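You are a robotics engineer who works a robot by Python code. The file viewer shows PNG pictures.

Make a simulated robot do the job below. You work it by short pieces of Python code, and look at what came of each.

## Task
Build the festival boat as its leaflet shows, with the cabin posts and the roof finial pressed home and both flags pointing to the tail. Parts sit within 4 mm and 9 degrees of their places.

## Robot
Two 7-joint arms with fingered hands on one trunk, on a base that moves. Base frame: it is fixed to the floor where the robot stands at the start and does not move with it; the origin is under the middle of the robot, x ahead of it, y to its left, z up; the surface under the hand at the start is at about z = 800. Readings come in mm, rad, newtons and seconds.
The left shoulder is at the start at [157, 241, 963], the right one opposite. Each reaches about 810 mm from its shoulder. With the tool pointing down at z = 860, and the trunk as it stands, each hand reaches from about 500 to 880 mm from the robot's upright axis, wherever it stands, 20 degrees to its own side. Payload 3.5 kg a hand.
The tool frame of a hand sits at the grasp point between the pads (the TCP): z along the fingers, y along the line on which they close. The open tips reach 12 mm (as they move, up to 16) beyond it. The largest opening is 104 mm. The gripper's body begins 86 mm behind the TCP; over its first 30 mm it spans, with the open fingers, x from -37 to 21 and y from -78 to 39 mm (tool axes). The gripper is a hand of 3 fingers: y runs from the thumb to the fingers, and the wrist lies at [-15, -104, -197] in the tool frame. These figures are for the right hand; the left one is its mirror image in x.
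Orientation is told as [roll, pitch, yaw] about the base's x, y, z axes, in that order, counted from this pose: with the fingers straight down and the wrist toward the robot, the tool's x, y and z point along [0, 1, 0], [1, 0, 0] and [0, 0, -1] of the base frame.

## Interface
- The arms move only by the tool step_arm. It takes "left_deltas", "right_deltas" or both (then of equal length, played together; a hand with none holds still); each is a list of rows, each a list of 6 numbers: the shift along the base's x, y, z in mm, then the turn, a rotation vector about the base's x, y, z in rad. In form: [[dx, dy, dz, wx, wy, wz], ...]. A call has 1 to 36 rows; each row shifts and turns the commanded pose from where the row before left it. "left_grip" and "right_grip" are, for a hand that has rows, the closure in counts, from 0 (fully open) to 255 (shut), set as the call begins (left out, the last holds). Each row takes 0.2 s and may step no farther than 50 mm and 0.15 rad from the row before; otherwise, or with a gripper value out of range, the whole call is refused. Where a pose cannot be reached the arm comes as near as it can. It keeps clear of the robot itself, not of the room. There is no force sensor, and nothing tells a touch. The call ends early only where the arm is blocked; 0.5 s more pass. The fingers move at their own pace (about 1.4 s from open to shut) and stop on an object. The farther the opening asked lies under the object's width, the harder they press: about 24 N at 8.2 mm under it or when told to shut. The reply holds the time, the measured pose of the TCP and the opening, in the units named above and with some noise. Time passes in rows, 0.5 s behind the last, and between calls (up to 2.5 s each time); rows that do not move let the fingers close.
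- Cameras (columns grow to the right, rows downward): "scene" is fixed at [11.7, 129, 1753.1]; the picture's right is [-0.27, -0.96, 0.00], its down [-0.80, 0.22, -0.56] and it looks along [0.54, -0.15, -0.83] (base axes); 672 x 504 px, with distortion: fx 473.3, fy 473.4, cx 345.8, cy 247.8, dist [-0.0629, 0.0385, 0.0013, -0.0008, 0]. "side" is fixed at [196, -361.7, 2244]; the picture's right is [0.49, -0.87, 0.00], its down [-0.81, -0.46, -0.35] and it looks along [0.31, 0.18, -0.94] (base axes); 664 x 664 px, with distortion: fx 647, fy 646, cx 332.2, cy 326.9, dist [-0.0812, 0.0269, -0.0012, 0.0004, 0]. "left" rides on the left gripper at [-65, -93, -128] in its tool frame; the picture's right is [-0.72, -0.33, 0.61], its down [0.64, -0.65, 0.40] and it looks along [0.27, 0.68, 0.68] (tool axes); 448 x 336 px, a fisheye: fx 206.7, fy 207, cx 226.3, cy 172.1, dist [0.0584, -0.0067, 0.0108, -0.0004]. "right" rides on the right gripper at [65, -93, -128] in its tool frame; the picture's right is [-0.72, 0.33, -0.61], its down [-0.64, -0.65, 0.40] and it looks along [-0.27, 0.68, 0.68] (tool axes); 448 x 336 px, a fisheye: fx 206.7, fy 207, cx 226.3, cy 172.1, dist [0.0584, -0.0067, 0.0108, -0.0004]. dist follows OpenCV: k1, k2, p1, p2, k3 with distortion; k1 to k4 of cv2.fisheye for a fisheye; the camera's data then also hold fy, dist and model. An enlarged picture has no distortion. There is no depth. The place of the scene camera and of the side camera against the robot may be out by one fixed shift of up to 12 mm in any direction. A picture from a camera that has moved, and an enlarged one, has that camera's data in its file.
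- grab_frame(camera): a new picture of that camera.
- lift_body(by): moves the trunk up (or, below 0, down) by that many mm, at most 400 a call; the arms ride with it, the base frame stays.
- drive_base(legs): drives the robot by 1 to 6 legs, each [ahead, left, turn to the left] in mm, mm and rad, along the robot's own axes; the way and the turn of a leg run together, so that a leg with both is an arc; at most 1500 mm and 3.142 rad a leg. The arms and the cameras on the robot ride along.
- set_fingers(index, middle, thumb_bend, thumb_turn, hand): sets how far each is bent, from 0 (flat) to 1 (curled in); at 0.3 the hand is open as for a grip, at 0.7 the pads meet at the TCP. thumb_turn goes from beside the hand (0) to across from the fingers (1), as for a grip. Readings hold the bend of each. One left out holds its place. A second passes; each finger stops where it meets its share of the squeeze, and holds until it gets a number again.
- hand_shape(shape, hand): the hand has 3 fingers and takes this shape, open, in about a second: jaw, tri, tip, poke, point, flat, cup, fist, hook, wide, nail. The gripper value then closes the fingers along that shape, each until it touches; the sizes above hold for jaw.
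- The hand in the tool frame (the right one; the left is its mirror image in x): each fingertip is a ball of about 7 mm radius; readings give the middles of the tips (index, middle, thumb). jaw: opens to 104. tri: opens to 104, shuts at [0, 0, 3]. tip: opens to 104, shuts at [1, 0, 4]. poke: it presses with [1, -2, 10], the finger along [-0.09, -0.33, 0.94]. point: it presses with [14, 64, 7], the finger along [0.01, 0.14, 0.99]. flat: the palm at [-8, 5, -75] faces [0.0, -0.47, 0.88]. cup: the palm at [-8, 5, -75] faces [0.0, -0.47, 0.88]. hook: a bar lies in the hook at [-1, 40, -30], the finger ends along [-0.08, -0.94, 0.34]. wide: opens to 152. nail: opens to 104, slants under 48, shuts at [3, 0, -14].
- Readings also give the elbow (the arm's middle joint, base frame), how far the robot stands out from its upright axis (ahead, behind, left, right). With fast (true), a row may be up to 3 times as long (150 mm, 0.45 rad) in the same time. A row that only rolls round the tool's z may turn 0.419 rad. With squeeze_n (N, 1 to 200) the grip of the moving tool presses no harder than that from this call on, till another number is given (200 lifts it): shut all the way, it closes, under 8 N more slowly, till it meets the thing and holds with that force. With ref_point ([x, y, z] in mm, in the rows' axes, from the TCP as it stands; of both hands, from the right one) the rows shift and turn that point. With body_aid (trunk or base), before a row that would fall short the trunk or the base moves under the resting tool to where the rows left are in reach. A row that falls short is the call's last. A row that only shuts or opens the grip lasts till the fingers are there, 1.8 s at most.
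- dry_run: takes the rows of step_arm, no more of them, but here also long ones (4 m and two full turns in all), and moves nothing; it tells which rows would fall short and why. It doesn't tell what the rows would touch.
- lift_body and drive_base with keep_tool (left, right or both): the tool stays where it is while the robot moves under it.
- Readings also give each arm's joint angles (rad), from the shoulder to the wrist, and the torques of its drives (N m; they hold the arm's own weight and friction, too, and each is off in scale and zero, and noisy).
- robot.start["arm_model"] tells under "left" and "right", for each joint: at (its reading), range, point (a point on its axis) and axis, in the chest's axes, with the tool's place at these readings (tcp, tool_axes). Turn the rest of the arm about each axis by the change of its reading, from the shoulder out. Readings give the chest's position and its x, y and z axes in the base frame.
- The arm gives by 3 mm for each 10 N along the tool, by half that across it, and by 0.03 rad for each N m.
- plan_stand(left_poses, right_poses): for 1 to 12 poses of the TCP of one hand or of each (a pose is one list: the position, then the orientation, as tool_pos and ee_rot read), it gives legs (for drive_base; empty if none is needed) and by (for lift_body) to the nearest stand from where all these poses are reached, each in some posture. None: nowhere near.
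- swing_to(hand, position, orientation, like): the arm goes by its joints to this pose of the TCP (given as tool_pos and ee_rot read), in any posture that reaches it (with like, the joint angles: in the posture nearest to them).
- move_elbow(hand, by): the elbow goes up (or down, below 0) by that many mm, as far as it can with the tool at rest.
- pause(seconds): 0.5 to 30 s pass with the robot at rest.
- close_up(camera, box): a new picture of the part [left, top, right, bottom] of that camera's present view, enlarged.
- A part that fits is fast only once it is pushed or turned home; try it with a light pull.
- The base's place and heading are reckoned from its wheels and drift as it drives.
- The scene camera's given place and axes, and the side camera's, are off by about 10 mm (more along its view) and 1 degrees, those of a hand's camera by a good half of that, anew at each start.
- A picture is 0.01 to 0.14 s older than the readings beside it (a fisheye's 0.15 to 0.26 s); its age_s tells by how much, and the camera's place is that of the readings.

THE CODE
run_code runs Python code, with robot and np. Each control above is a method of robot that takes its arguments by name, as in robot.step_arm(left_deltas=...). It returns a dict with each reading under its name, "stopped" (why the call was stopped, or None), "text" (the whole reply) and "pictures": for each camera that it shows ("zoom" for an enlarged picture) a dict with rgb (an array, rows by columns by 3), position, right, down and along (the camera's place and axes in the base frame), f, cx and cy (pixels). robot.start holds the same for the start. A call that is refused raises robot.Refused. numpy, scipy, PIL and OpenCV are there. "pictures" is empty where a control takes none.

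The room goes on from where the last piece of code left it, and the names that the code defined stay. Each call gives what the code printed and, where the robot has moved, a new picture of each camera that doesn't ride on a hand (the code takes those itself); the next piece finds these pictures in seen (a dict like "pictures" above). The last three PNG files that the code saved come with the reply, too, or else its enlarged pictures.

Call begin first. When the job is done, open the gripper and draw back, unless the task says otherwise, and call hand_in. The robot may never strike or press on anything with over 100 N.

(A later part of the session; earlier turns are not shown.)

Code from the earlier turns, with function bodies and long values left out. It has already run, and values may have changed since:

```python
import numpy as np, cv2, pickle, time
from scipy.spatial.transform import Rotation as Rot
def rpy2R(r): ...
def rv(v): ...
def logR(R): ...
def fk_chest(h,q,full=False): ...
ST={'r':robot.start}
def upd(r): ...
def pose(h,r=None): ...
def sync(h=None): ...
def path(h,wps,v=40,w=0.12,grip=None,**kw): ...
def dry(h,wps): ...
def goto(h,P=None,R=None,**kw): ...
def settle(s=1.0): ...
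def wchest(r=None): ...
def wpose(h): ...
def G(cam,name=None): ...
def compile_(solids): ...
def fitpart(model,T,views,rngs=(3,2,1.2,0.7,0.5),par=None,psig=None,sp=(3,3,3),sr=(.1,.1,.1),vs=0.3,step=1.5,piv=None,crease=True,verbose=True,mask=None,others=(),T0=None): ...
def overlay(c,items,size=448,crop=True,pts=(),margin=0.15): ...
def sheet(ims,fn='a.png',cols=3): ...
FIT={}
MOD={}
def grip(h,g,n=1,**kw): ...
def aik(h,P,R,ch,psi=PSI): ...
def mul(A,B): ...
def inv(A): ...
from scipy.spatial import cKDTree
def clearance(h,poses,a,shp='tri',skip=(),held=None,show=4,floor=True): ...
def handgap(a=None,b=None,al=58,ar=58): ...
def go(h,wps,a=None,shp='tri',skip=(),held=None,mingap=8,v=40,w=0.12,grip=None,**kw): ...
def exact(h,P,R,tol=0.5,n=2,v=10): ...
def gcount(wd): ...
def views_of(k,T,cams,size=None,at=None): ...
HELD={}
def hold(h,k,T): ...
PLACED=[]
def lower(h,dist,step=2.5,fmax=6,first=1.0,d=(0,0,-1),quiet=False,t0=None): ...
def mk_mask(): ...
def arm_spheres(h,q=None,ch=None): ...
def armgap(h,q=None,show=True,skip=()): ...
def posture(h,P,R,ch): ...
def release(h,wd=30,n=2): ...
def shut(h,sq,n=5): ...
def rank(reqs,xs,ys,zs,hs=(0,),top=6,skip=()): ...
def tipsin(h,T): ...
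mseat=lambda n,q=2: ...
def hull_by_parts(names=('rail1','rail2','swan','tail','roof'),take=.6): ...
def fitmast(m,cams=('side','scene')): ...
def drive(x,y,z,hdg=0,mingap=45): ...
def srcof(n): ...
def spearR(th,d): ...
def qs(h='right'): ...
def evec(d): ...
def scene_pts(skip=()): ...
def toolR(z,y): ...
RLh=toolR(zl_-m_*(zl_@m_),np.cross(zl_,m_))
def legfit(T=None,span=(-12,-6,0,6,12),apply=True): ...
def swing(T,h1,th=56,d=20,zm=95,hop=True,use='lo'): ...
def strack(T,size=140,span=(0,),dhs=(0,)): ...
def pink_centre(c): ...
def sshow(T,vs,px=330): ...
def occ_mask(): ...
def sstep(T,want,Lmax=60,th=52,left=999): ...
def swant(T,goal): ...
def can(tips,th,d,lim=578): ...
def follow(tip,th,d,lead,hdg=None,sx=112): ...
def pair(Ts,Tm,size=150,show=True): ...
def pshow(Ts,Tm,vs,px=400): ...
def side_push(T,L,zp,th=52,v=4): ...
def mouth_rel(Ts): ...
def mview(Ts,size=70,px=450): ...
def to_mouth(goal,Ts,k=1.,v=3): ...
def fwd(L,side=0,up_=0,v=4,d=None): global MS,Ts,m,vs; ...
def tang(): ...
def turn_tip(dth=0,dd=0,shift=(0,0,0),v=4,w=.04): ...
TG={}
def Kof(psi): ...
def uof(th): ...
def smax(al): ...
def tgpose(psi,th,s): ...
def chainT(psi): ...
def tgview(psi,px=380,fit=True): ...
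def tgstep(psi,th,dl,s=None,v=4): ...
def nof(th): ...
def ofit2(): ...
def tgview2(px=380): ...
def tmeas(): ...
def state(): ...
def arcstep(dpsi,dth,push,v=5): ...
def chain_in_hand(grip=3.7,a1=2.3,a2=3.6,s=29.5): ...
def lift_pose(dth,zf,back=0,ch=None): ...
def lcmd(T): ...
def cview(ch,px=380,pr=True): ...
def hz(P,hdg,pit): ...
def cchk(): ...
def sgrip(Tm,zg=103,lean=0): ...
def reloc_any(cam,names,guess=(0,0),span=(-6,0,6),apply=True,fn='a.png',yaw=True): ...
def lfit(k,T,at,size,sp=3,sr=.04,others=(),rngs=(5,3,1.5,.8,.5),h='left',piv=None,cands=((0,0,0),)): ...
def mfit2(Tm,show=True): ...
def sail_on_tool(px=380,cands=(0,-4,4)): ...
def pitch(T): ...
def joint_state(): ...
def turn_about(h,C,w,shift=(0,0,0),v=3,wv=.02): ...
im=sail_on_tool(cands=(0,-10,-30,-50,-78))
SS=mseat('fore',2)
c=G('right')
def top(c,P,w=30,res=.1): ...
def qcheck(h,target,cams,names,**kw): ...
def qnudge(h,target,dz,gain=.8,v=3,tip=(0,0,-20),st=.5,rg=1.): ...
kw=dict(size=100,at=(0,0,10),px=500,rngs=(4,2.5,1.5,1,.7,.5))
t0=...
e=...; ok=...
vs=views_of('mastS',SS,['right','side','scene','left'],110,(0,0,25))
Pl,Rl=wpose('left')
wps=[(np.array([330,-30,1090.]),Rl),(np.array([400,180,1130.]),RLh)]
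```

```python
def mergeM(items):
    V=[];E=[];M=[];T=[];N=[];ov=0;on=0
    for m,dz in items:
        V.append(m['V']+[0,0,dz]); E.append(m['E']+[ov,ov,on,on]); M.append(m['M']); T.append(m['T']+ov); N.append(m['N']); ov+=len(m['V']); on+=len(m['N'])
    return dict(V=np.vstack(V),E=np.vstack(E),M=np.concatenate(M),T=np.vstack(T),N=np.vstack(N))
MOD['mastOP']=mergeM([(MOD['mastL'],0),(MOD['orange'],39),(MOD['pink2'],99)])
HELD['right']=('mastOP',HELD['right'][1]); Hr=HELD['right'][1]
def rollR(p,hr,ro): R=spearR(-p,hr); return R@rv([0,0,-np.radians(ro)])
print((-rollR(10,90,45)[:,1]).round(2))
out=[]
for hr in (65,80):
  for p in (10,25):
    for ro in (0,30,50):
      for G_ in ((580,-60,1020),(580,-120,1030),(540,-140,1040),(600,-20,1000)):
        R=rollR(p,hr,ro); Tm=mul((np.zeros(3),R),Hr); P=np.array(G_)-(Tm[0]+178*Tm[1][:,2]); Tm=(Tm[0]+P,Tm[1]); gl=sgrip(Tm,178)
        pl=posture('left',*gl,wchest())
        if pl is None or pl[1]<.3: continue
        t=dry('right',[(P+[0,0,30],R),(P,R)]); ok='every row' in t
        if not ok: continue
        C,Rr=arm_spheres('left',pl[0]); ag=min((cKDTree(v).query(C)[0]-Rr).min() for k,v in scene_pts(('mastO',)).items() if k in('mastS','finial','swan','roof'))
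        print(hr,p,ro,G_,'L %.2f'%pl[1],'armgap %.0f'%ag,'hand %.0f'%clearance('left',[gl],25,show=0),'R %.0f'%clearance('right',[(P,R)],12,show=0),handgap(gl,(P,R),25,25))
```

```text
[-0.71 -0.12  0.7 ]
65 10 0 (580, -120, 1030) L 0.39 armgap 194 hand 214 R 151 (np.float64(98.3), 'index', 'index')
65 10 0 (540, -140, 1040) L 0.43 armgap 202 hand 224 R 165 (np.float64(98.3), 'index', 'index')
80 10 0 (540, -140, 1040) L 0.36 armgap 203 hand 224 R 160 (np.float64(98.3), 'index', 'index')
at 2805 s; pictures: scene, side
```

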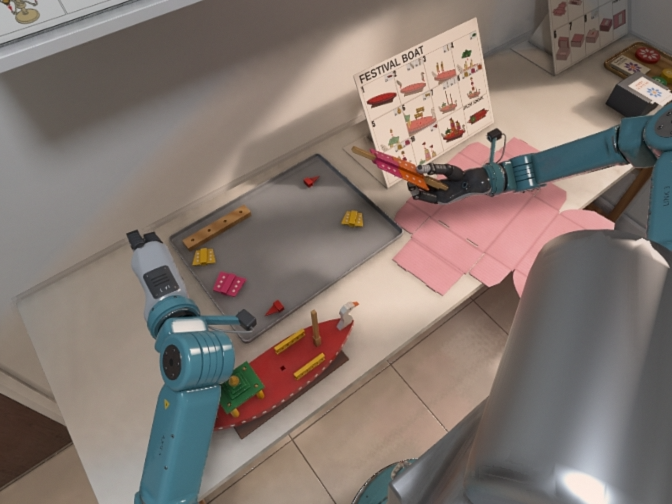

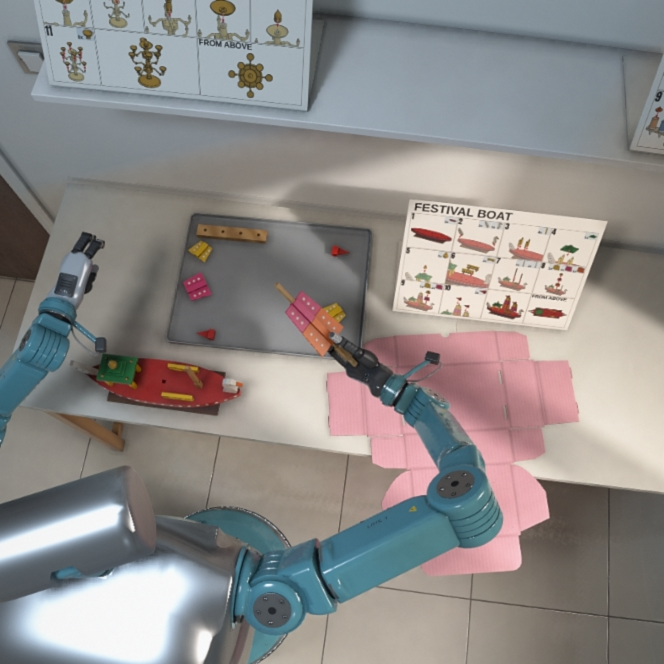

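```python
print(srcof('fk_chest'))
def simswing(h,q1,n=20,show=True):
    q0=np.array(ST['r'][h+'_joint angles']); ch=wchest(); ps=[]
    for s in np.linspace(0,1,n+1):
        p,r=fk_chest(h,q0+(q1-q0)*s)[:2]; ps.append((ch[0]+ch[1]@p,ch[1]@r))
    pit=[np.degrees(np.arcsin(R[2,2])) for P,R in ps]; P=np.array([p for p,_ in ps])
    return ps,min(pit),P.min(0),P.max(0)
for (p,hr,ro,P) in [(15,84,45,(540,-220,1080)),(25,80,45,(520,-260,1100)),(30,70,30,(480,-320,1100)),(30,66,0,(464,-345,1100))]:
    R=rollR(p,hr,ro); Q,m_,el,w_=aik('right',np.array(P,float),R,wchest()); n=len(Q)//4
    for b_ in (0,1):
        idx=[i for i in range(b_*n,(b_+1)*n) if m_[i]>.25]
        for j in idx[::max(1,len(idx)//3)]:
            ps,mp,lo,hi=simswing('right',Q[j]); print((p,hr,ro),b_,Q[j].round(1),'m %.2f minpitch %.0f'%(m_[j],mp),lo.round(0),hi.round(0),'gap %.0f'%clearance('right',ps,12,held=HELD['right'],show=0))
```

```text
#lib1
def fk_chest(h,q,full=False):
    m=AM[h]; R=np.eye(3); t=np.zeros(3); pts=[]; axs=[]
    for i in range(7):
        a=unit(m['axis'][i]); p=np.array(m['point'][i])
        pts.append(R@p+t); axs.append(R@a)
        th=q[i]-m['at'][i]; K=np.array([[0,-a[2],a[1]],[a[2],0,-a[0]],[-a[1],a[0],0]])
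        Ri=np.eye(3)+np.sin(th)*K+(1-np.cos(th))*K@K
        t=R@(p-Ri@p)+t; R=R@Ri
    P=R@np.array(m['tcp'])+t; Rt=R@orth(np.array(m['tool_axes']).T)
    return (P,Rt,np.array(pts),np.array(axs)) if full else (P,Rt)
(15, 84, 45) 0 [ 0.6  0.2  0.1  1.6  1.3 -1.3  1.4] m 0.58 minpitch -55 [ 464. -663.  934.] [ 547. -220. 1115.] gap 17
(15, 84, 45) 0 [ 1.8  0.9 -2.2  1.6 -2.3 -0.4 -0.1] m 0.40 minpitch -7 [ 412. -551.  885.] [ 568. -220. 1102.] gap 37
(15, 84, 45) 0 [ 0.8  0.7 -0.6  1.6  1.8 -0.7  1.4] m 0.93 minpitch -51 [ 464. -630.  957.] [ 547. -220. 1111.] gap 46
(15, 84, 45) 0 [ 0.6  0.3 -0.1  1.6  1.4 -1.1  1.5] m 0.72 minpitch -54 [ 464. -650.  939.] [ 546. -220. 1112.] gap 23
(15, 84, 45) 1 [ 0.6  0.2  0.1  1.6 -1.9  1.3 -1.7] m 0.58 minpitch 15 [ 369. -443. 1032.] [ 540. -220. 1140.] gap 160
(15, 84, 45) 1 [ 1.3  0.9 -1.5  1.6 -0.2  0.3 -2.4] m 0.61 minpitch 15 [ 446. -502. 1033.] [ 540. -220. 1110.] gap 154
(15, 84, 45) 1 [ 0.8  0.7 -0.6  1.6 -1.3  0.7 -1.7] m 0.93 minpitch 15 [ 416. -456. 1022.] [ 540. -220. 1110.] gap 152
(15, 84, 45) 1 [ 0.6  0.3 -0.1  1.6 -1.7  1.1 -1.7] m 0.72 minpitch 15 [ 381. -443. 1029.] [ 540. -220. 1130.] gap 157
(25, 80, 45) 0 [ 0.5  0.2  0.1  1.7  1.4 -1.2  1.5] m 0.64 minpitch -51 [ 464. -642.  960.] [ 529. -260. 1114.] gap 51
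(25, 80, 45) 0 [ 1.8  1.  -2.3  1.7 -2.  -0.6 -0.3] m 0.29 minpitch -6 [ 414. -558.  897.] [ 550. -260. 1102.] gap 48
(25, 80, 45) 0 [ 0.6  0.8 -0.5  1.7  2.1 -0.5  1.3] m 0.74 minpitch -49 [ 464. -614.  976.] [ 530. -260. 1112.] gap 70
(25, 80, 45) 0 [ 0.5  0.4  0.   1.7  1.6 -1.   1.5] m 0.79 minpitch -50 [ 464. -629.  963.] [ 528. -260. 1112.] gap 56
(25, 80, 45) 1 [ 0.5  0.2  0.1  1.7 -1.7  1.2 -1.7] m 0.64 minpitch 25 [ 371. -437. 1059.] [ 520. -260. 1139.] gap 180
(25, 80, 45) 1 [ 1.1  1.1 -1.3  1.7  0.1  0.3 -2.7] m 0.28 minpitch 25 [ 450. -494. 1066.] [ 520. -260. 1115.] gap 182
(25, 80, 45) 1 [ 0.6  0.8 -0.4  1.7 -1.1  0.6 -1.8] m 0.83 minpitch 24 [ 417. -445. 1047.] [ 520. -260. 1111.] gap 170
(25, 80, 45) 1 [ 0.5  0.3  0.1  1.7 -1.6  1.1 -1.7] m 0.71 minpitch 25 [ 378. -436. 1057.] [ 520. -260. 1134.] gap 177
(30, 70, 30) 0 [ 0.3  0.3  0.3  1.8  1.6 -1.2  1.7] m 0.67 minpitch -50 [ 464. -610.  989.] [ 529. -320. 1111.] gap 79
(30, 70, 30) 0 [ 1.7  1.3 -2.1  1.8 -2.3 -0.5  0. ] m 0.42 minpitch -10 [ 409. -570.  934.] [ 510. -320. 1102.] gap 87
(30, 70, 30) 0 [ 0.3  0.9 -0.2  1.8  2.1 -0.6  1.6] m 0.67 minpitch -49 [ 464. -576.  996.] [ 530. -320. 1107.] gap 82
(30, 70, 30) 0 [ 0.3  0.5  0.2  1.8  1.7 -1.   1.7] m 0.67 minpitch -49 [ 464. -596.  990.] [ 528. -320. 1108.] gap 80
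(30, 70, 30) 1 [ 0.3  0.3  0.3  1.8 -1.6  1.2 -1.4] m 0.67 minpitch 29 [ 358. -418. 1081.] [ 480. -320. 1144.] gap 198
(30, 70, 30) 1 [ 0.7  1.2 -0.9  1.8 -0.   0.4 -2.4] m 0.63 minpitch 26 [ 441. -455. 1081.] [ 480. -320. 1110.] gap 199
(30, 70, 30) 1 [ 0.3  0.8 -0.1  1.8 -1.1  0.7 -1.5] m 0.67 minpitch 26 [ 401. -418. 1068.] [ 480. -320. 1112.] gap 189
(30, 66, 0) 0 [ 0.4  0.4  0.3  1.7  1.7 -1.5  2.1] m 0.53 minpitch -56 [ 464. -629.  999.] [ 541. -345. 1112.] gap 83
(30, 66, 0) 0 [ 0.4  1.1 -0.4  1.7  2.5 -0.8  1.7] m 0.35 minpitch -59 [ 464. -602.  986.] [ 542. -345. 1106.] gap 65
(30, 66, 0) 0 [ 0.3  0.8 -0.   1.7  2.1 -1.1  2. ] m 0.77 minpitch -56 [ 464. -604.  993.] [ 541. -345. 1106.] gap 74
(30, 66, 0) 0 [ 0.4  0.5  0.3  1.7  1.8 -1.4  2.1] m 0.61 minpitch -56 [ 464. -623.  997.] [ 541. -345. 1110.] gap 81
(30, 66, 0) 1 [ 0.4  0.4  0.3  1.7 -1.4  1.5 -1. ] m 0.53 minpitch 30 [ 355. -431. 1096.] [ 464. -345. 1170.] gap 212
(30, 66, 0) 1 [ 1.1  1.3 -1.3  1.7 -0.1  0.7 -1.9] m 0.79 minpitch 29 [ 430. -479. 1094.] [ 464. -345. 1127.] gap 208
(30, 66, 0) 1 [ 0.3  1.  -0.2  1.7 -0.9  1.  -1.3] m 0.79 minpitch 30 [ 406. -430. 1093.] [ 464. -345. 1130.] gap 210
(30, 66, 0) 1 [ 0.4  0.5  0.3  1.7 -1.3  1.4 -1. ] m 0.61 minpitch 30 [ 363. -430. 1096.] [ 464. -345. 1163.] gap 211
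at 2805 s; pictures: none, as the robot has not moved
```

```python
def swing_W(h,P,R,like):
    X=mul(pose(h),inv(wpose(h))); Pb,Rb=mul(X,(np.asarray(P,float),R)); R00=rpy2R([0,0,0]); e=Rot.from_matrix(Rb@R00.T).as_euler('xyz')
    assert np.allclose(rpy2R(e),Rb,atol=1e-3),'rpy'
    r=upd(robot.swing_to(hand=h,position=[float(x) for x in Pb],orientation=[float(x) for x in e],like=[float(x) for x in like])); sync(); return r
Pq,Rq=np.array([520,-260,1100.]),rollR(25,80,45); lk=[.6,.8,-.4,1.7,-1.1,.6,-1.8]
ps,mp,lo,hi=simswing('right',np.array(lk)); print(mp,min(handgap(None,p,25,12) for p in ps))
t0_=ST['r']['time_s']; r=swing_W('right',Pq,Rq,lk); print(r['time_s']-t0_); settle(.5); qs(); 
TG['dep']=108; im=sail_on_tool(cands=(0,-10,-30)); print(np.round(tipsin('right',mul(wpose('right'),ST['oin'])),1).tolist()); c=G('right'); sheet([im,overlay(c,[],380,crop=False)])
```

```text
24.174695561543434 (np.float64(331.6), 'cam', 'middle')
Traceback (most recent call last):
  File "code389", line 8, in <module>
    t0_=ST['r']['time_s']; r=swing_W('right',Pq,Rq,lk); print(r['time_s']-t0_); settle(.5); qs();
                             ~~~~~~~^^^^^^^^^^^^^^^^^^
  File "code389", line 5, in swing_W
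    r=upd(robot.swing_to(hand=h,position=[float(x) for x in Pb],orientation=[float(x) for x in e],like=[float(x) for x in like])); sync(); return r
          ~~~~~~~~~~~~~~^^^^^^^^^^^^^^^^^^^^^^^^^^^^^^^^^^^^^^^^^^^^^^^^^^^^^^^^^^^^^^^^^^^^^^^^^^^^^^^^^^^^^^^^^^^^^^^^^^^^^^^^
Refused: it found no way there; nothing moved
at 2805 s; pictures: scene, side
```

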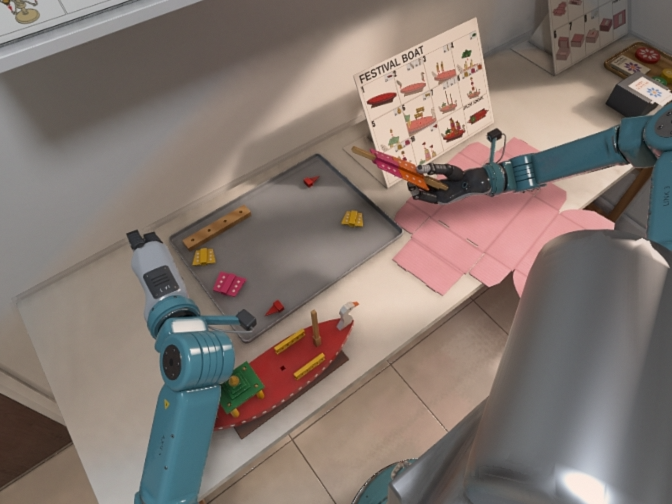

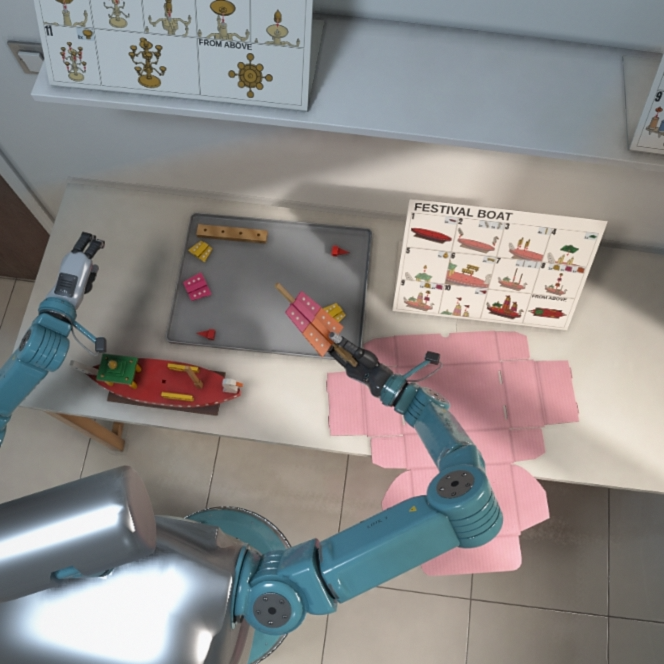

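```python
Pq,Rq=np.array([464,-345,1100.]),rollR(30,66,0); lk=[.3,1.,-.2,1.7,-.9,1.,-1.3]
t0_=ST['r']['time_s']; r=swing_W('right',Pq,Rq,lk); print(r['time_s']-t0_); settle(.5); qs(); 
TG['dep']=108; im=sail_on_tool(cands=(0,-10,-30)); print(np.round(tipsin('right',mul(wpose('right'),ST['oin'])),1).tolist()); c=G('right'); sheet([im,overlay(c,[],380,crop=False)])
```

```text
Traceback (most recent call last):
  File "code390", line 3, in <module>
    t0_=ST['r']['time_s']; r=swing_W('right',Pq,Rq,lk); print(r['time_s']-t0_); settle(.5); qs();
                             ~~~~~~~^^^^^^^^^^^^^^^^^^
  File "code389", line 5, in swing_W
    r=upd(robot.swing_to(hand=h,position=[float(x) for x in Pb],orientation=[float(x) for x in e],like=[float(x) for x in like])); sync(); return r
          ~~~~~~~~~~~~~~^^^^^^^^^^^^^^^^^^^^^^^^^^^^^^^^^^^^^^^^^^^^^^^^^^^^^^^^^^^^^^^^^^^^^^^^^^^^^^^^^^^^^^^^^^^^^^^^^^^^^^^^
Refused: it found no way there; nothing moved
at 2805 s; pictures: scene, side
```

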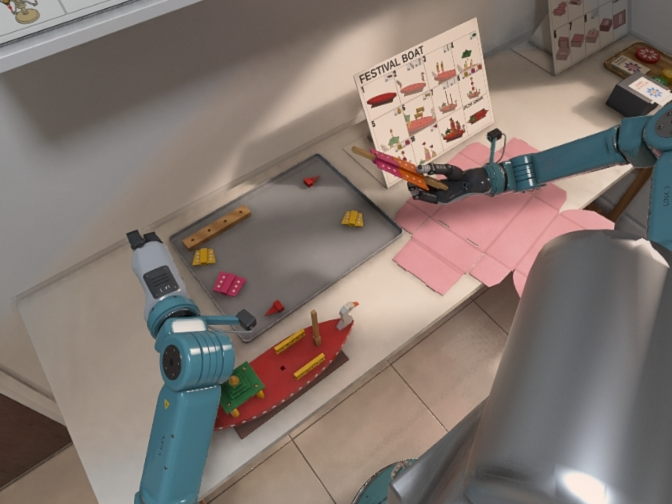

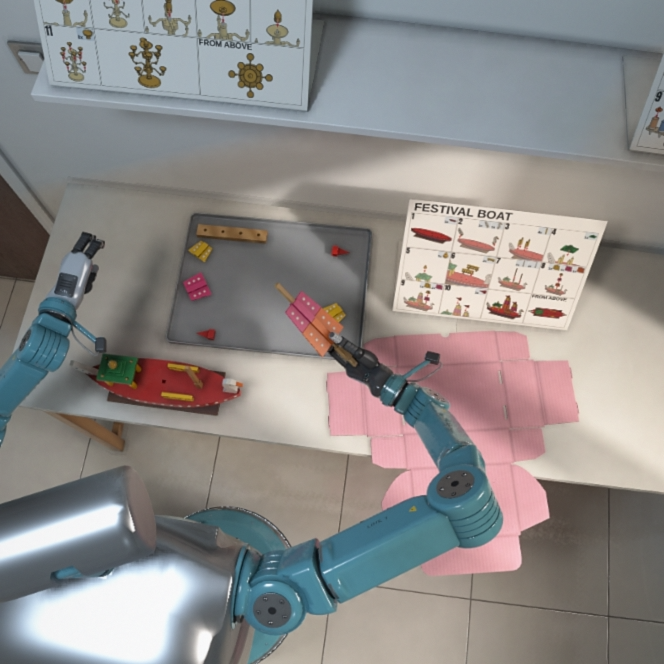

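```python
ps,mp,lo,hi=simswing('right',np.array([.3,1.,-.2,1.7,-.9,1.,-1.3]),n=8)
print(dry('right',ps[1:])[:200]); print(dry('right',ps[1:5])[:200])
# sideways grip
def sgrip2(Tm,zg=178):
    x=-Tm[1][:,2]; z=Tm[1][:,1]*np.sign(Tm[1][0,1]); R=np.c_[x,np.cross(z,x),z]; return Tm[0]+Tm[1][:,2]*zg-R[:,2]*3.0,R
R=rollR(10,65,0); Tm=mul((np.zeros(3),R),Hr)
for G_ in ((580,-120,1030),(540,-140,1040),(600,-100,1050),(620,-140,1050)):
    P=np.array(G_)-(Tm[0]+178*Tm[1][:,2]); T_=(Tm[0]+P,Tm[1]); gl=sgrip2(T_); pl=posture('left',*gl,wchest()); print(G_,gl[1][:,1].round(2),None if pl is None else (pl[0].round(2),round(pl[1],2)),'gap %.0f'%clearance('left',[gl],25,show=0))
g2=mul(inv(T_),gl)
for q in range(4):
    Tt=mul(mseat('main',q),g2); print(q,Tt[0].round(0),Tt[1][:,2].round(2),'gap %.0f'%clearance('left',[Tt],25,show=0))
    if Tt[1][1,2]<-.9: rank([('left',*Tt)],(-250,-190,-130,-60),(-200,-120,-50,30),(1225,1150),top=4)
```

```text
every row is in reach
right fingertips at the last pose, as now bent (base frame): [[557.0, -104.0, 1049.0], [539.0, -104.0, 1048.0], [548.0, -114.0, 1067.0]]
every row is in reach
right fingertips at the last pose, as now bent (base frame): [[545.0, -199.0, 1099.0], [528.0, -198.0, 1097.0], [536.0, -210.0, 1116.0]]
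(580, -120, 1030) [ 0.    0.17 -0.99] (array([ 1.59,  0.29, -1.7 ,  1.6 ,  0.68, -0.98, -2.12]), np.float64(0.69)) gap 76
(540, -140, 1040) [ 0.    0.17 -0.99] (array([ 1.59,  0.27, -1.67,  1.74,  0.64, -1.12, -2.03]), np.float64(0.67)) gap 60
(600, -100, 1050) [ 0.    0.17 -0.99] (array([ 1.57,  0.34, -1.6 ,  1.56,  0.74, -0.98, -2.26]), np.float64(0.74)) gap 190
(620, -140, 1050) [ 0.    0.17 -0.99] (array([ 1.61,  0.18, -1.65,  1.36,  0.79, -0.93, -2.27]), np.float64(0.58)) gap 190
0 [ 384.   17. 1028.] [-0.04  1.   -0.  ] gap 5
1 [ 386.   20. 1028.] [-1.   -0.04 -0.  ] gap 42
2 [ 383.   23. 1028.] [ 0.04 -1.   -0.  ] gap 39
  stand (-60, -120, 1225, 0) margin 0.5 armgap 103 roof
  stand (-60, -200, 1225, 0) margin 0.63 armgap 103 roof
  stand (-130, 30, 1225, 0) margin 0.73 armgap 103 roof
  stand (-130, -50, 1225, 0) margin 0.71 armgap 103 roof
3 [ 381.   19. 1028.] [ 1.    0.04 -0.  ] gap 51
at 2805 s; pictures: scene, side
```

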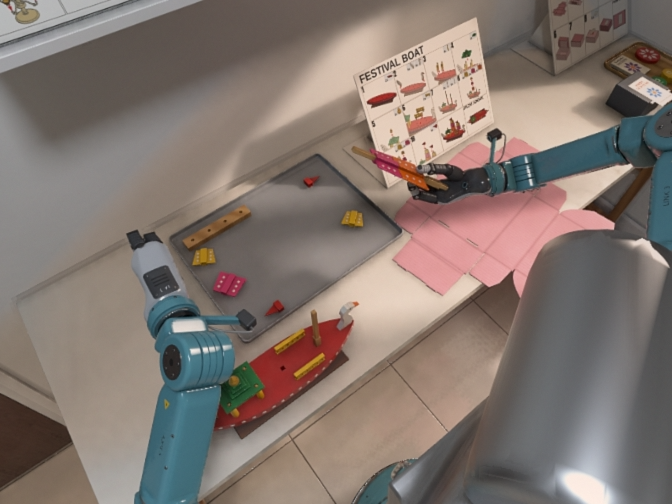

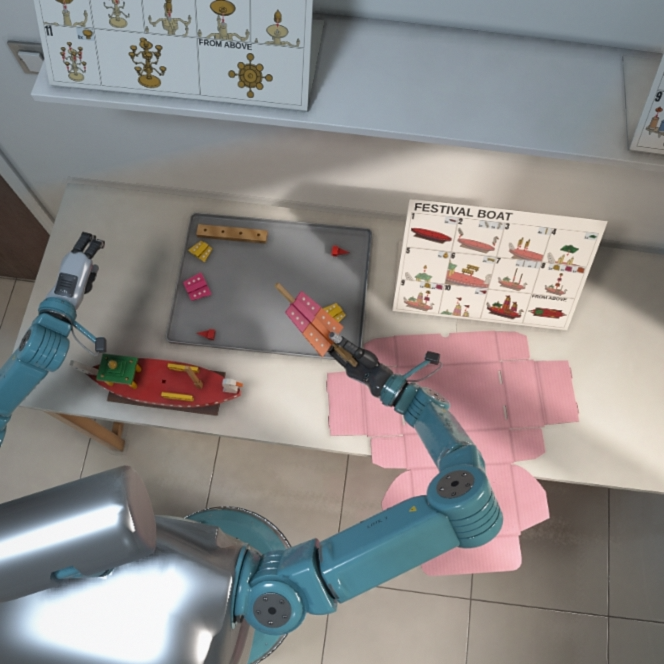

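```python
P=np.array((600,-100,1050.))-(Tm[0]+178*Tm[1][:,2]); PRh,RRh=P,R; T_=(Tm[0]+P,Tm[1]); gl=sgrip2(T_); print(PRh, dry('right',[(PRh+[0,0,25],RRh),(PRh,RRh)])[:80])
pre=(gl[0]-gl[1][:,2]*45,gl[1]); Tf=mul(mseat('main',2),g2)
upr=(gl[0]+[-20,30,50],toolR(evec(-25),evec(65))); fin=[(np.array([500,-30,1130.]),toolR(evec(-60),evec(30))),(Tf[0]+[0,0,100],Tf[1]),Tf]
for nm,via in (('x down',(np.array([540,40,1120.]),toolR([.9,-.3,-.3],evec(70)))),('x up',(np.array([540,40,1120.]),toolR([.9,-.2,-.3],evec(-100))))):
    print(nm,posture('left',*via,wchest())[0].round(2), dry('left',[via,pre,gl])[:150].replace('\n',' '))
    print('    ',dry('left',[via,pre,gl,upr]+fin)[:250].replace('\n',' '))
for T in [gl,upr]+fin: print(posture('left',*T,wchest())[0].round(2))
```

```text
[ 543.39 -208.47 1031.57] every row is in reach
right fingertips at the last pose, as now bent (base frame
x down [ 0.6  -0.01 -0.51  2.04 -0.68 -1.45  1.98] every row is in reach left fingertips at the last pose, as now bent (base frame): [[577.0, 189.0, 1027.0], [575.0, 171.0, 1025.0], [578.0, 173.0, 1074
     every row is in reach left fingertips at the last pose, as now bent (base frame): [[352.0, 203.0, 1037.0], [352.0, 203.0, 1019.0], [308.0, 181.0, 1028.0]]
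x up [ 1.02  0.84 -0.79  1.91  1.36 -0.6  -1.49] every row is in reach left fingertips at the last pose, as now bent (base frame): [[577.0, 189.0, 1027.0], [575.0, 171.0, 1025.0], [578.0, 173.0, 1074
     every row is in reach left fingertips at the last pose, as now bent (base frame): [[352.0, 203.0, 1037.0], [352.0, 203.0, 1019.0], [308.0, 181.0, 1028.0]]
[ 1.57  0.34 -1.6   1.56  0.74 -0.98 -2.26]
[ 0.67 -0.03 -0.78  1.65  2.22  1.15 -0.53]
[ 0.41  0.23 -0.36  2.14  0.18 -0.75  1.75]
[ 0.23  0.87 -0.24  2.26  1.47 -0.42  1.1 ]
[ 0.61  1.14 -1.08  2.06  0.91  0.25  1.62]
at 2805 s; pictures: scene, side
```

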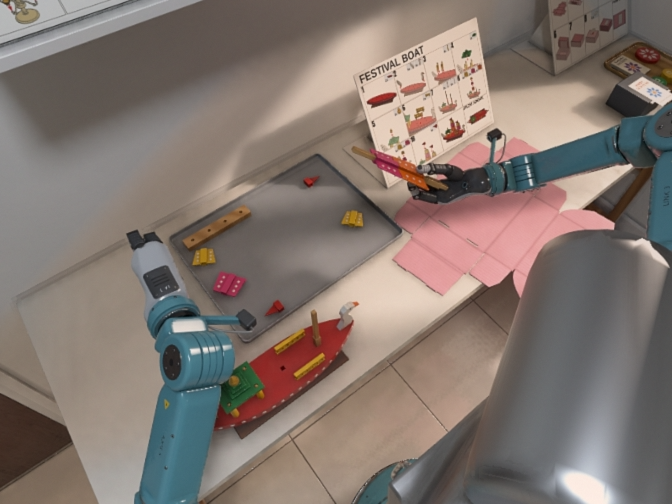

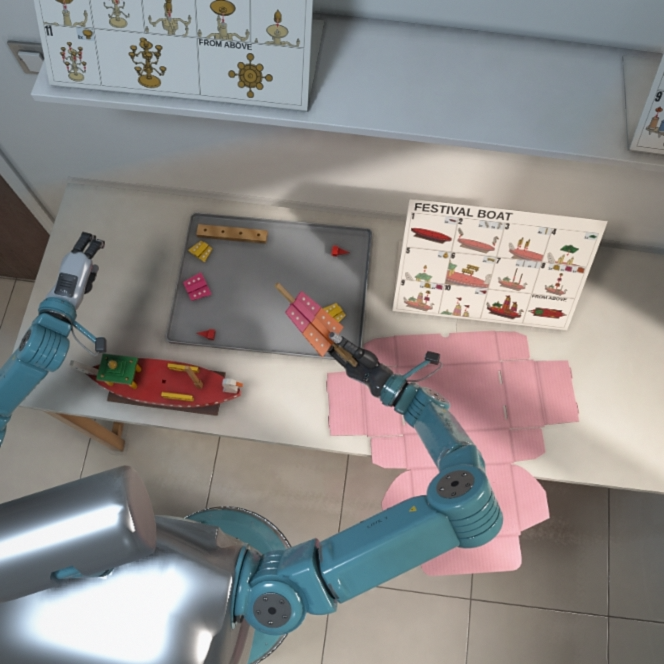

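```python
reloc_any('left',('pink1','y1','y2','flag1','flag2'),(0,0),span=(-5,0,5),fn='b.png')
go('right',[(PRh+[0,0,25],RRh),(PRh,RRh)],a=12,held=HELD['right'],v=12,w=.04); settle(.5); qs()
im=sail_on_tool(cands=(0,-10,-30)); print(np.round(tipsin('right',mul(wpose('right'),ST['oin'])),1).tolist())
To=mul(wpose('right'),ST['oin']); T_=mul(To,mul(inv(TG['free'][0]),TG['free'][1])); T_=(T_[0]-10*T_[1][:,2],T_[1]); hold('right','mastOP',T_); gl=sgrip2(T_,180); pre=(gl[0]-gl[1][:,2]*45,gl[1])
via=(np.array([520,60,1120.]),toolR([.9,-.3,-.3],evec(70)))
go('left',[via],v=25,w=.1); qs('left'); armgap('left')
go('left',[(pre[0]+[0,30,30],pre[1])],v=15,w=.08); qs('left'); armgap('left')
```

```text
pink1 [ 2.   1.5 -0. ] q 0.75 n 196
   y1 [1.6 1.9 0. ] q 0.78 n 174
 yaw -0.27 deg, shift [-1.8 -1.7] res [0.2 0.2]
 gaps: floor 170.2 (palm @8), swan inf (index @0), mastS inf (index @0)
 q [-1.11  2.53  0.55  1.57  0.92  0.49 -2.37] elb [ 260. -487. 1285.] tcp [ 542.8 -207.  1030.8] chest [ -14. -100. 1226.] [-319.0, 435.0] [628.0, 240.0, 470.0, 478.0]
  orange turned [-2.49  0.7   0.04] origin [-5.7 -0.2 -8.6] free tip would be [  6.5   3.1 158.8] q 0.68
   sail depth 110.2 q 0.77 pitch up 8.6
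[[-5.5, 14.8, 12.8], [-10.3, -1.8, 13.5], [12.9, 3.3, 11.7]]
 gaps: floor 301.4 (thumb @5)
 q [ 0.65  0.22 -0.63  2.14 -0.56 -1.59  2.13] elb [176. 205. 982.] tcp [ 520.3   60.5 1119.3] chest [ -12. -100. 1225.] [-319.0, 435.0] [616.0, 240.0, 356.0, 479.0]
 arm left roof 130, finial 131, post3 137
 gaps: floor 225.6 (middle @12), mastS inf (index @0), finial inf (index @0)
 q [ 0.76 -0.08 -0.35  1.86  0.14 -1.64  3.01] elb [205. 123. 999.] tcp [ 556.1  -41.1 1085.1] chest [ -12. -100. 1225.] [-319.0, 435.0] [630.0, 240.0, 297.0, 479.0]
 arm left finial 113, roof 113, post3 120
at 2818 s; pictures: scene, side, b.png
```

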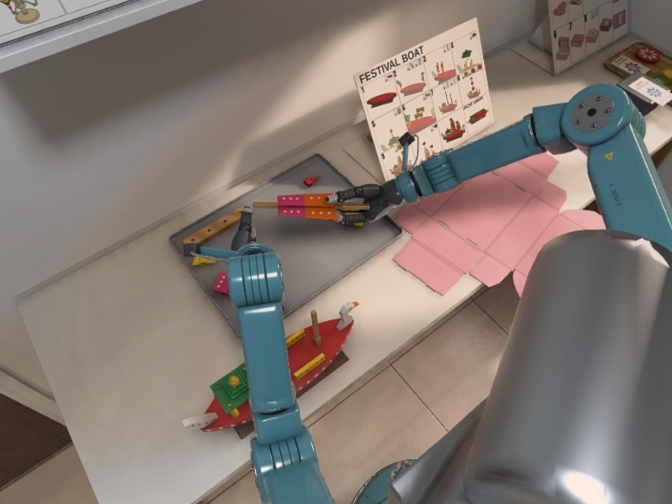

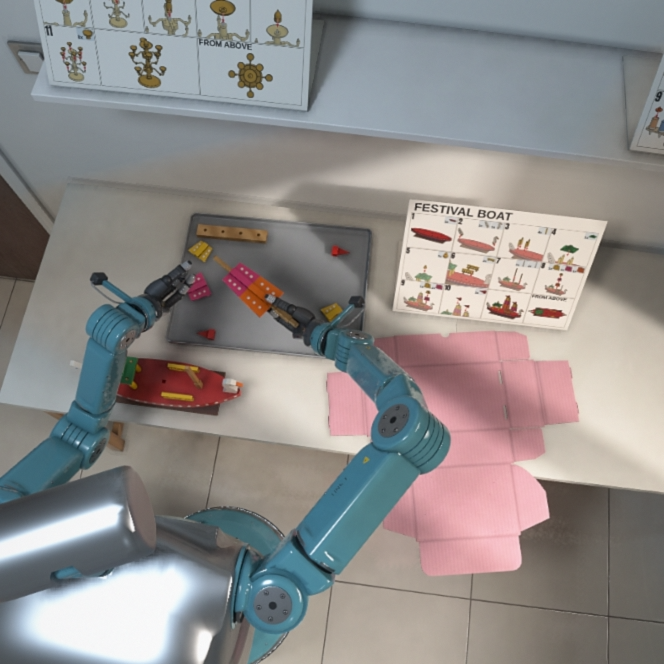

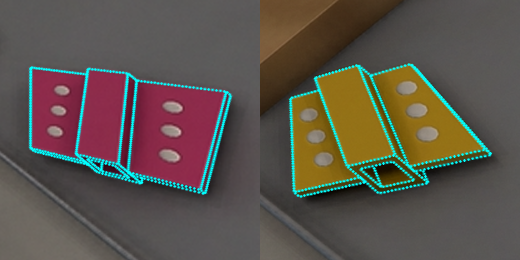

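```python
for dP,p in (((0,-15,0),24),((0,-15,20),24),((-20,-30,30),24),((0,-15,20),18)):
    wp=[(PRh+dP,rollR(p,65,0))]; t=dry('right',wp); print(dP,p,t[:100])
    if 'every row' in t: break
go('right',wp,a=12,held=HELD['right'],v=8,w=.03); settle(.5); qs(); im=sail_on_tool(cands=(0,-10,-30))
To=mul(wpose('right'),ST['oin']); T_=mul(To,mul(inv(TG['free'][0]),TG['free'][1])); T_=(T_[0]-10*T_[1][:,2],T_[1]); hold('right','mastOP',T_); gl=sgrip2(T_,180); pre=(gl[0]-gl[1][:,2]*40,gl[1])
print(dry('left',[pre,gl])[:100]); go('left',[pre],v=10,w=.06); settle(.5); qs('left'); armgap('left')
Tp=TG['Ts']
def Lfit(T):
    oth=[(MOD['pink2'],Tp),(MOD['orange'],To)]; vs=views_of('mastL',T,['left'],80,(0,0,175))+views_of('mastL',T,['right'],45,(0,0,180))+views_of('mastL',T,['side','scene'],80,(0,0,175)); best=None
    for dz in (0,4,-4):
        T2,i=fitpart(MOD['mastL'],(T[0]+dz*T[1][:,2],T[1]),vs,rngs=(4,2.5,1.5,.8,.5),sp=(3,3,3),sr=(.01,.01,.01),mask=mk_mask(),verbose=False,vs=[.01,1.2,2.,2.],step=.8,others=oth,piv=(0,0,180))
        if best is None or i['inl'][0]>best[1]['inl'][0]: best=(T2,i)
    T2,i=best; print('  moved',(T2[0]+180*T2[1][:,2]-T[0]-180*T[1][:,2]).round(1),np.degrees(logR(T2[1]@T[1].T)).round(1),i['inl'],i['nvis'],np.linalg.norm(i['sh'],axis=1).round(1),'tips',np.round(tipsin('left',T2),1).tolist())
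    return T2,[overlay(v,[(MOD['mastL'],(T2[0]+s,T2[1]))],380,crop=False) for v,s in zip(vs,i['sh'])]
Tpl,v_=lfit('pink2',Tp,(0,0,25),100,cands=((0,0,0),(3,0,0),(-3,0,0),(0,3,0),(0,-3,0)),others=[(MOD['mastL'],T_),(MOD['orange'],To)]); sh_=Tpl[0]+25*Tpl[1][:,2]-Tp[0]-25*Tp[1][:,2]; Tp=Tpl
T2,ims=Lfit((T_[0]+sh_,T_[1])); sheet(ims,cols=4)
```

```text
(0, -15, 0) 24 right hand would fall short: row 1 (row 1: joint 1, 2 at its end (1 is at the shoulder); short by 4.
(0, -15, 20) 24 every row is in reach
right fingertips at the last pose, as now bent (base frame): [[589.0, 50.0, 10
 gaps: floor 169.5 (palm @0), swan inf (index @0), mastS inf (index @0)
 q [-1.18  2.51  0.5   1.52  1.17  0.76 -2.64] elb [ 261. -494. 1272.] tcp [ 542.7 -223.6 1053.1] chest [ -15. -100. 1228.] [-319.0, 435.0] [630.0, 240.0, 297.0, 483.0]
  orange turned [-2.11  0.31  0.12] origin [-5.7  0.3 -8.1] free tip would be [  5.4   2.5 159.4] q 0.65
   sail depth 110.9 q 0.79 pitch up 22.7
every row is in reach
left fingertips at the last pose, as now bent (base frame): [[581.0, 177.0, 10
 gaps: floor 224.7 (middle @0), mastS inf (index @0), finial inf (index @0)
 q [ 0.84 -0.19 -0.55  1.75 -0.13 -1.63  3.01] elb [ 216.   84. 1020.] tcp [ 557.6 -101.4 1106.7] chest [ -14. -101. 1224.] [-319.0, 435.0] [634.0, 240.0, 302.0, 479.0]
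 arm left roof 117, mastS 120, finial 121
   pink2 moved [-0.4  2.6  0.6] [ 0.3 -0.4  0.6] [25] [35] sd [1.19 2.   1.89]
  moved [-0.3 -5.9 -2.4] [ 0.1  0.5 -0.4] [140, 141, 139, 137] [148, 152, 186, 162] [0.  1.4 0.5 1. ] tips [[-22.2, -38.5, 191.7], [-23.4, -38.5, 173.1], [26.3, -39.3, 183.0]]
at 2824 s; pictures: scene, side, a.png
```

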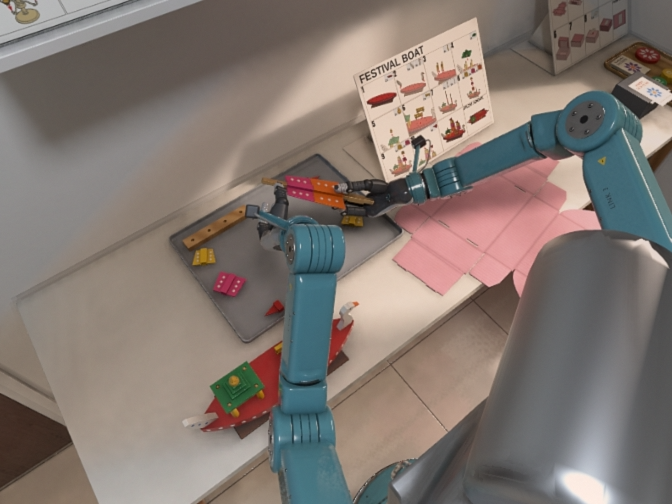

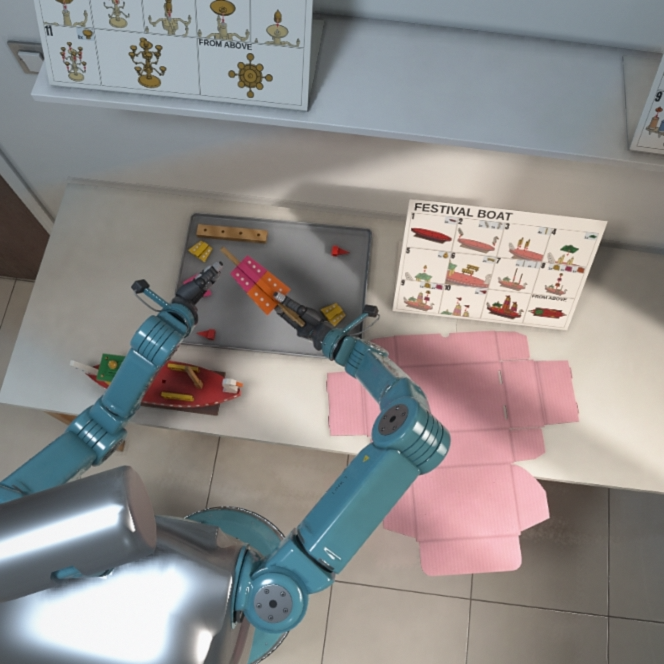

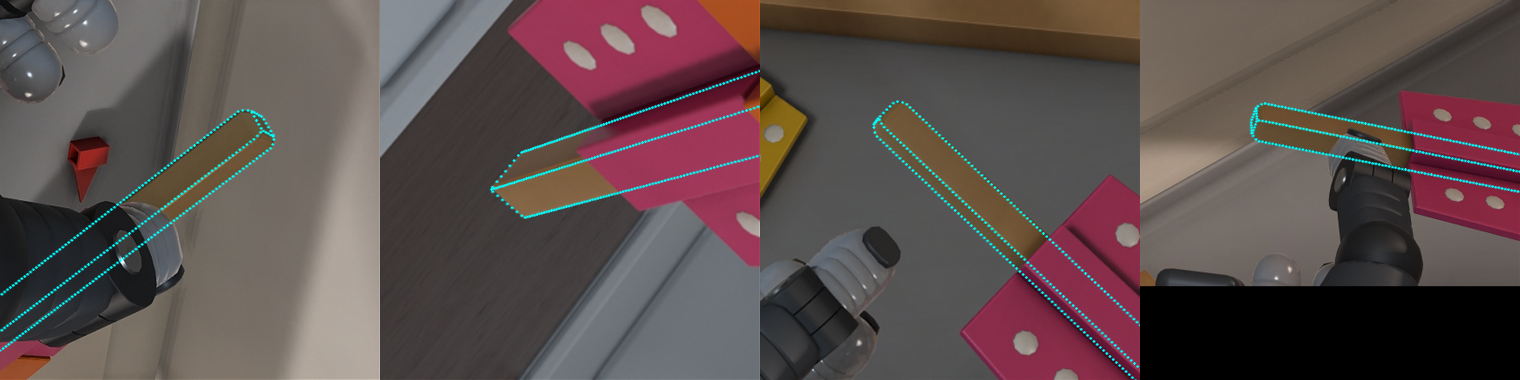

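```python
Tp=TG['Ts']; gl=sgrip2(T2,181); print(dry('left',[gl])[:100])
goto('left',gl[0]-gl[1][:,2]*12,gl[1],v=8,w=.04); settle(.5); T2,ims=Lfit(T2)
gl=sgrip2(T2,181); exact('left',gl[0]+gl[1][:,1]*1.5+gl[1][:,2]*.6,gl[1],v=5); T2,ims=Lfit(T2); qs('left'); sheet(ims,cols=4)
```

```text
every row is in reach
left fingertips at the last pose, as now bent (base frame): [[586.0, 174.0, 10
  moved [ 0.1 -0.1 -0.4] [ 0.3 -0.1  0.3] [165, 134, 75, 103] [175, 149, 138, 121] [0.  1.2 0.8 0.8] tips [[-22.9, -9.8, 189.4], [-24.1, -10.0, 170.8], [25.6, -10.4, 180.8]]
  moved [0.2 0.2 0.5] [ 0.1  0.2 -0. ] [151, 132, 79, 103] [164, 148, 123, 114] [0.  0.8 0.5 0.5] tips [[-25.4, 1.5, 190.7], [-26.6, 1.3, 172.1], [23.1, 0.7, 182.1]]
 q [ 0.91 -0.24 -0.52  1.54 -0.13 -1.52  3.01] elb [ 228.   71. 1037.] tcp [ 593.1 -119.1 1099.8] chest [ -14. -101. 1224.] [-319.0, 435.0] [669.0, 240.0, 304.0, 479.0]
at 2828 s; pictures: scene, side, a.png
```

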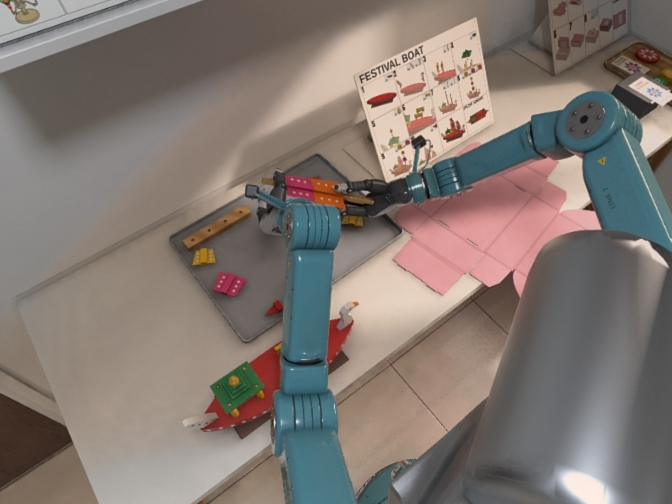

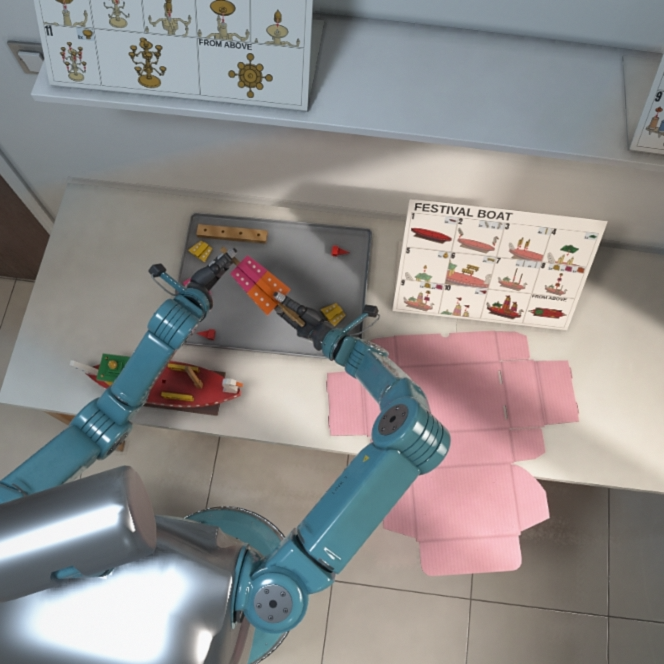

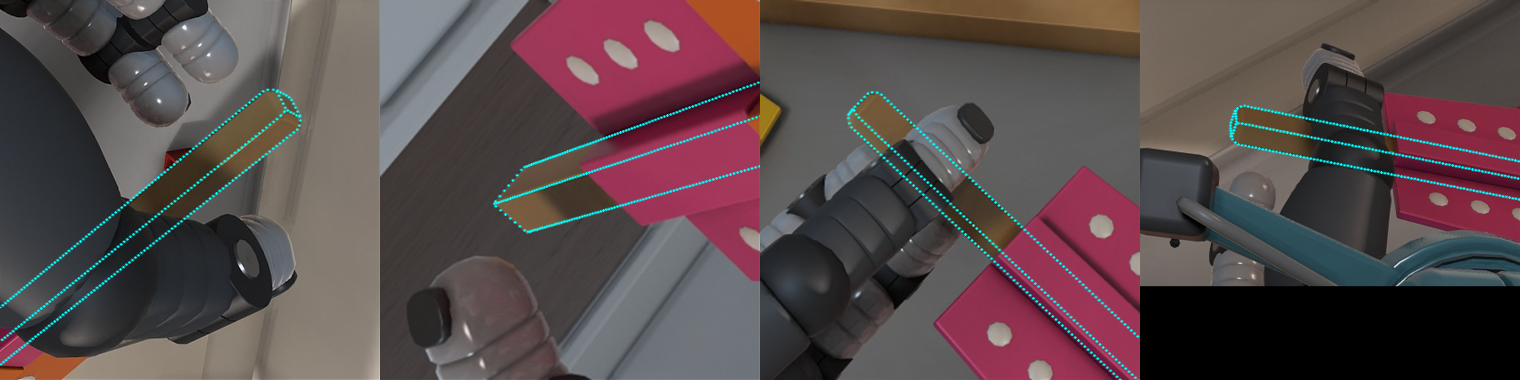

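```python
grip('left',gcount(18),n=2); r=shut('left',5); print(ST['r']['left_fingertips'],ST['r']['left_gripper_width'])
T2,ims=Lfit(T2)
grip('left',255,n=3,squeeze_n=11); settle(.5); print(ST['r']['left_fingertips'],ST['r']['left_gripper_width']); T2,ims=Lfit(T2); sheet(ims,cols=4)
```

```text
[[-8.9, 8.8, 3.6], [7.5, 9.3, 3.6], [1.0, -9.6, 3.2]] 1.8
  moved [-0.1  0.9 -1.1] [-0.3  0.1 -0.1] [80, 42, 95, 74] [103, 78, 127, 112] [0.  1.6 0.7 0.3] tips [[-9.1, 1.4, 190.2], [-9.6, 1.4, 173.8], [9.3, 1.0, 180.3]]
[[-8.9, 8.8, 3.6], [8.4, 9.0, 4.2], [-0.1, -9.5, 2.9]] 1.5
  moved [-0.3  0.1 -0.1] [-0.6  0.2  0.1] [80, 29, 92, 74] [102, 70, 127, 111] [0.  1.6 0.8 0.4] tips [[-8.9, 1.7, 190.5], [-9.3, 2.3, 173.2], [9.3, 1.0, 181.4]]
at 2833 s; pictures: scene, side, a.png
```

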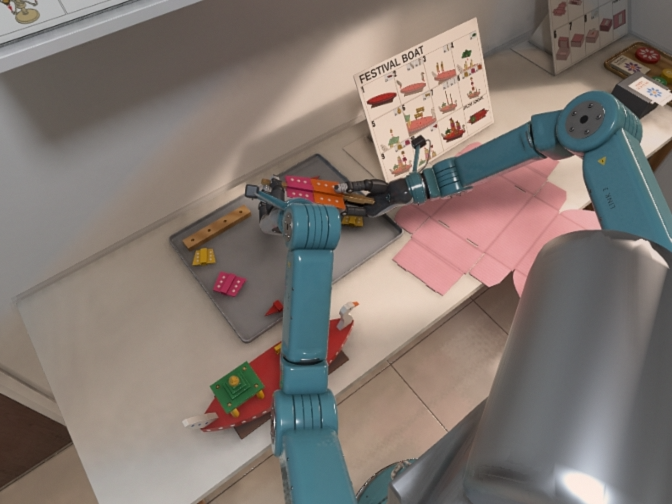

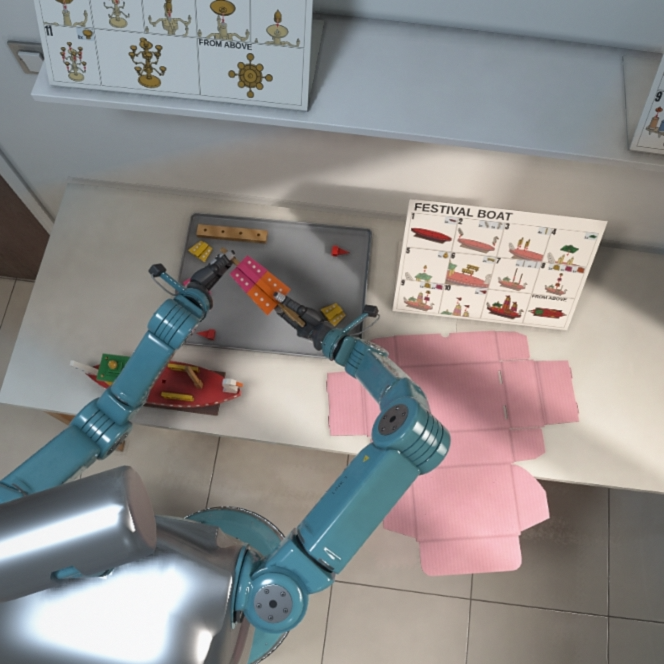

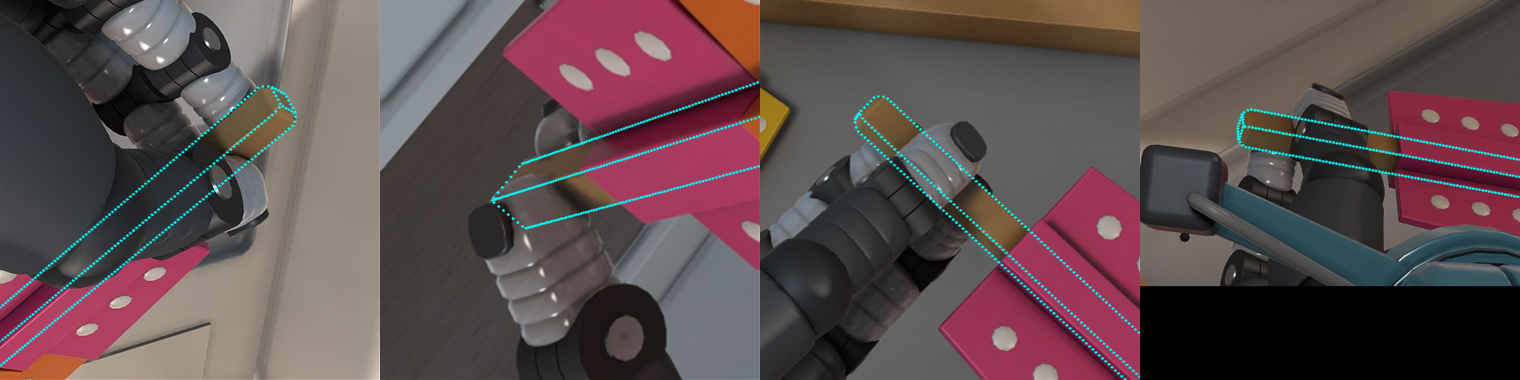

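```python
Pr,Rr_=wpose('right'); wR=[(Pr-Rr_[:,2]*50,Rr_),(Pr-Rr_[:,2]*105+[0,0,10],Rr_)]; print('R',dry('right',wR)[:160].replace('\n',' '))
Pl,Rl=wpose('left'); hold('left','mastOP',T2); HELD['left']=('mastOP',HELD['left'][1]); g2=inv(HELD['left'][1]); Tf=mul(mseat('main',2),g2); print(Tf)
wL=[(Pl+[-5,25,15],Rl@rv([0,0,-.5])),(np.array([570,-50,1125.]),toolR(evec(-25),evec(65)))]; print((Rl@rv([0,0,-.5]))[:,0].round(2),Rl[:,0].round(2))
print('L',dry('left',wL)[:160].replace('\n',' '))
print(ST['r']['right_gripper_width'])
```

```text
R every row is in reach right fingertips at the last pose, as now bent (base frame): [[591.0, -48.0, 1017.0], [574.0, -46.0, 1014.0], [581.0, -57.0, 1034.0]]
(array([ 383.61,   21.5 , 1031.54]), array([[ 0.01,  1.  ,  0.04],
       [ 0.  ,  0.04, -1.  ],
       [-1.  ,  0.01,  0.  ]]))
[-0.45 -0.89  0.1 ] [-0.45 -0.8  -0.39]
L every row is in reach left fingertips at the last pose, as now bent (base frame): [[536.0, 221.0, 1134.0], [536.0, 221.0, 1116.0], [535.0, 203.0, 1125.0]]
4.3
at 2833 s; pictures: scene, side
```

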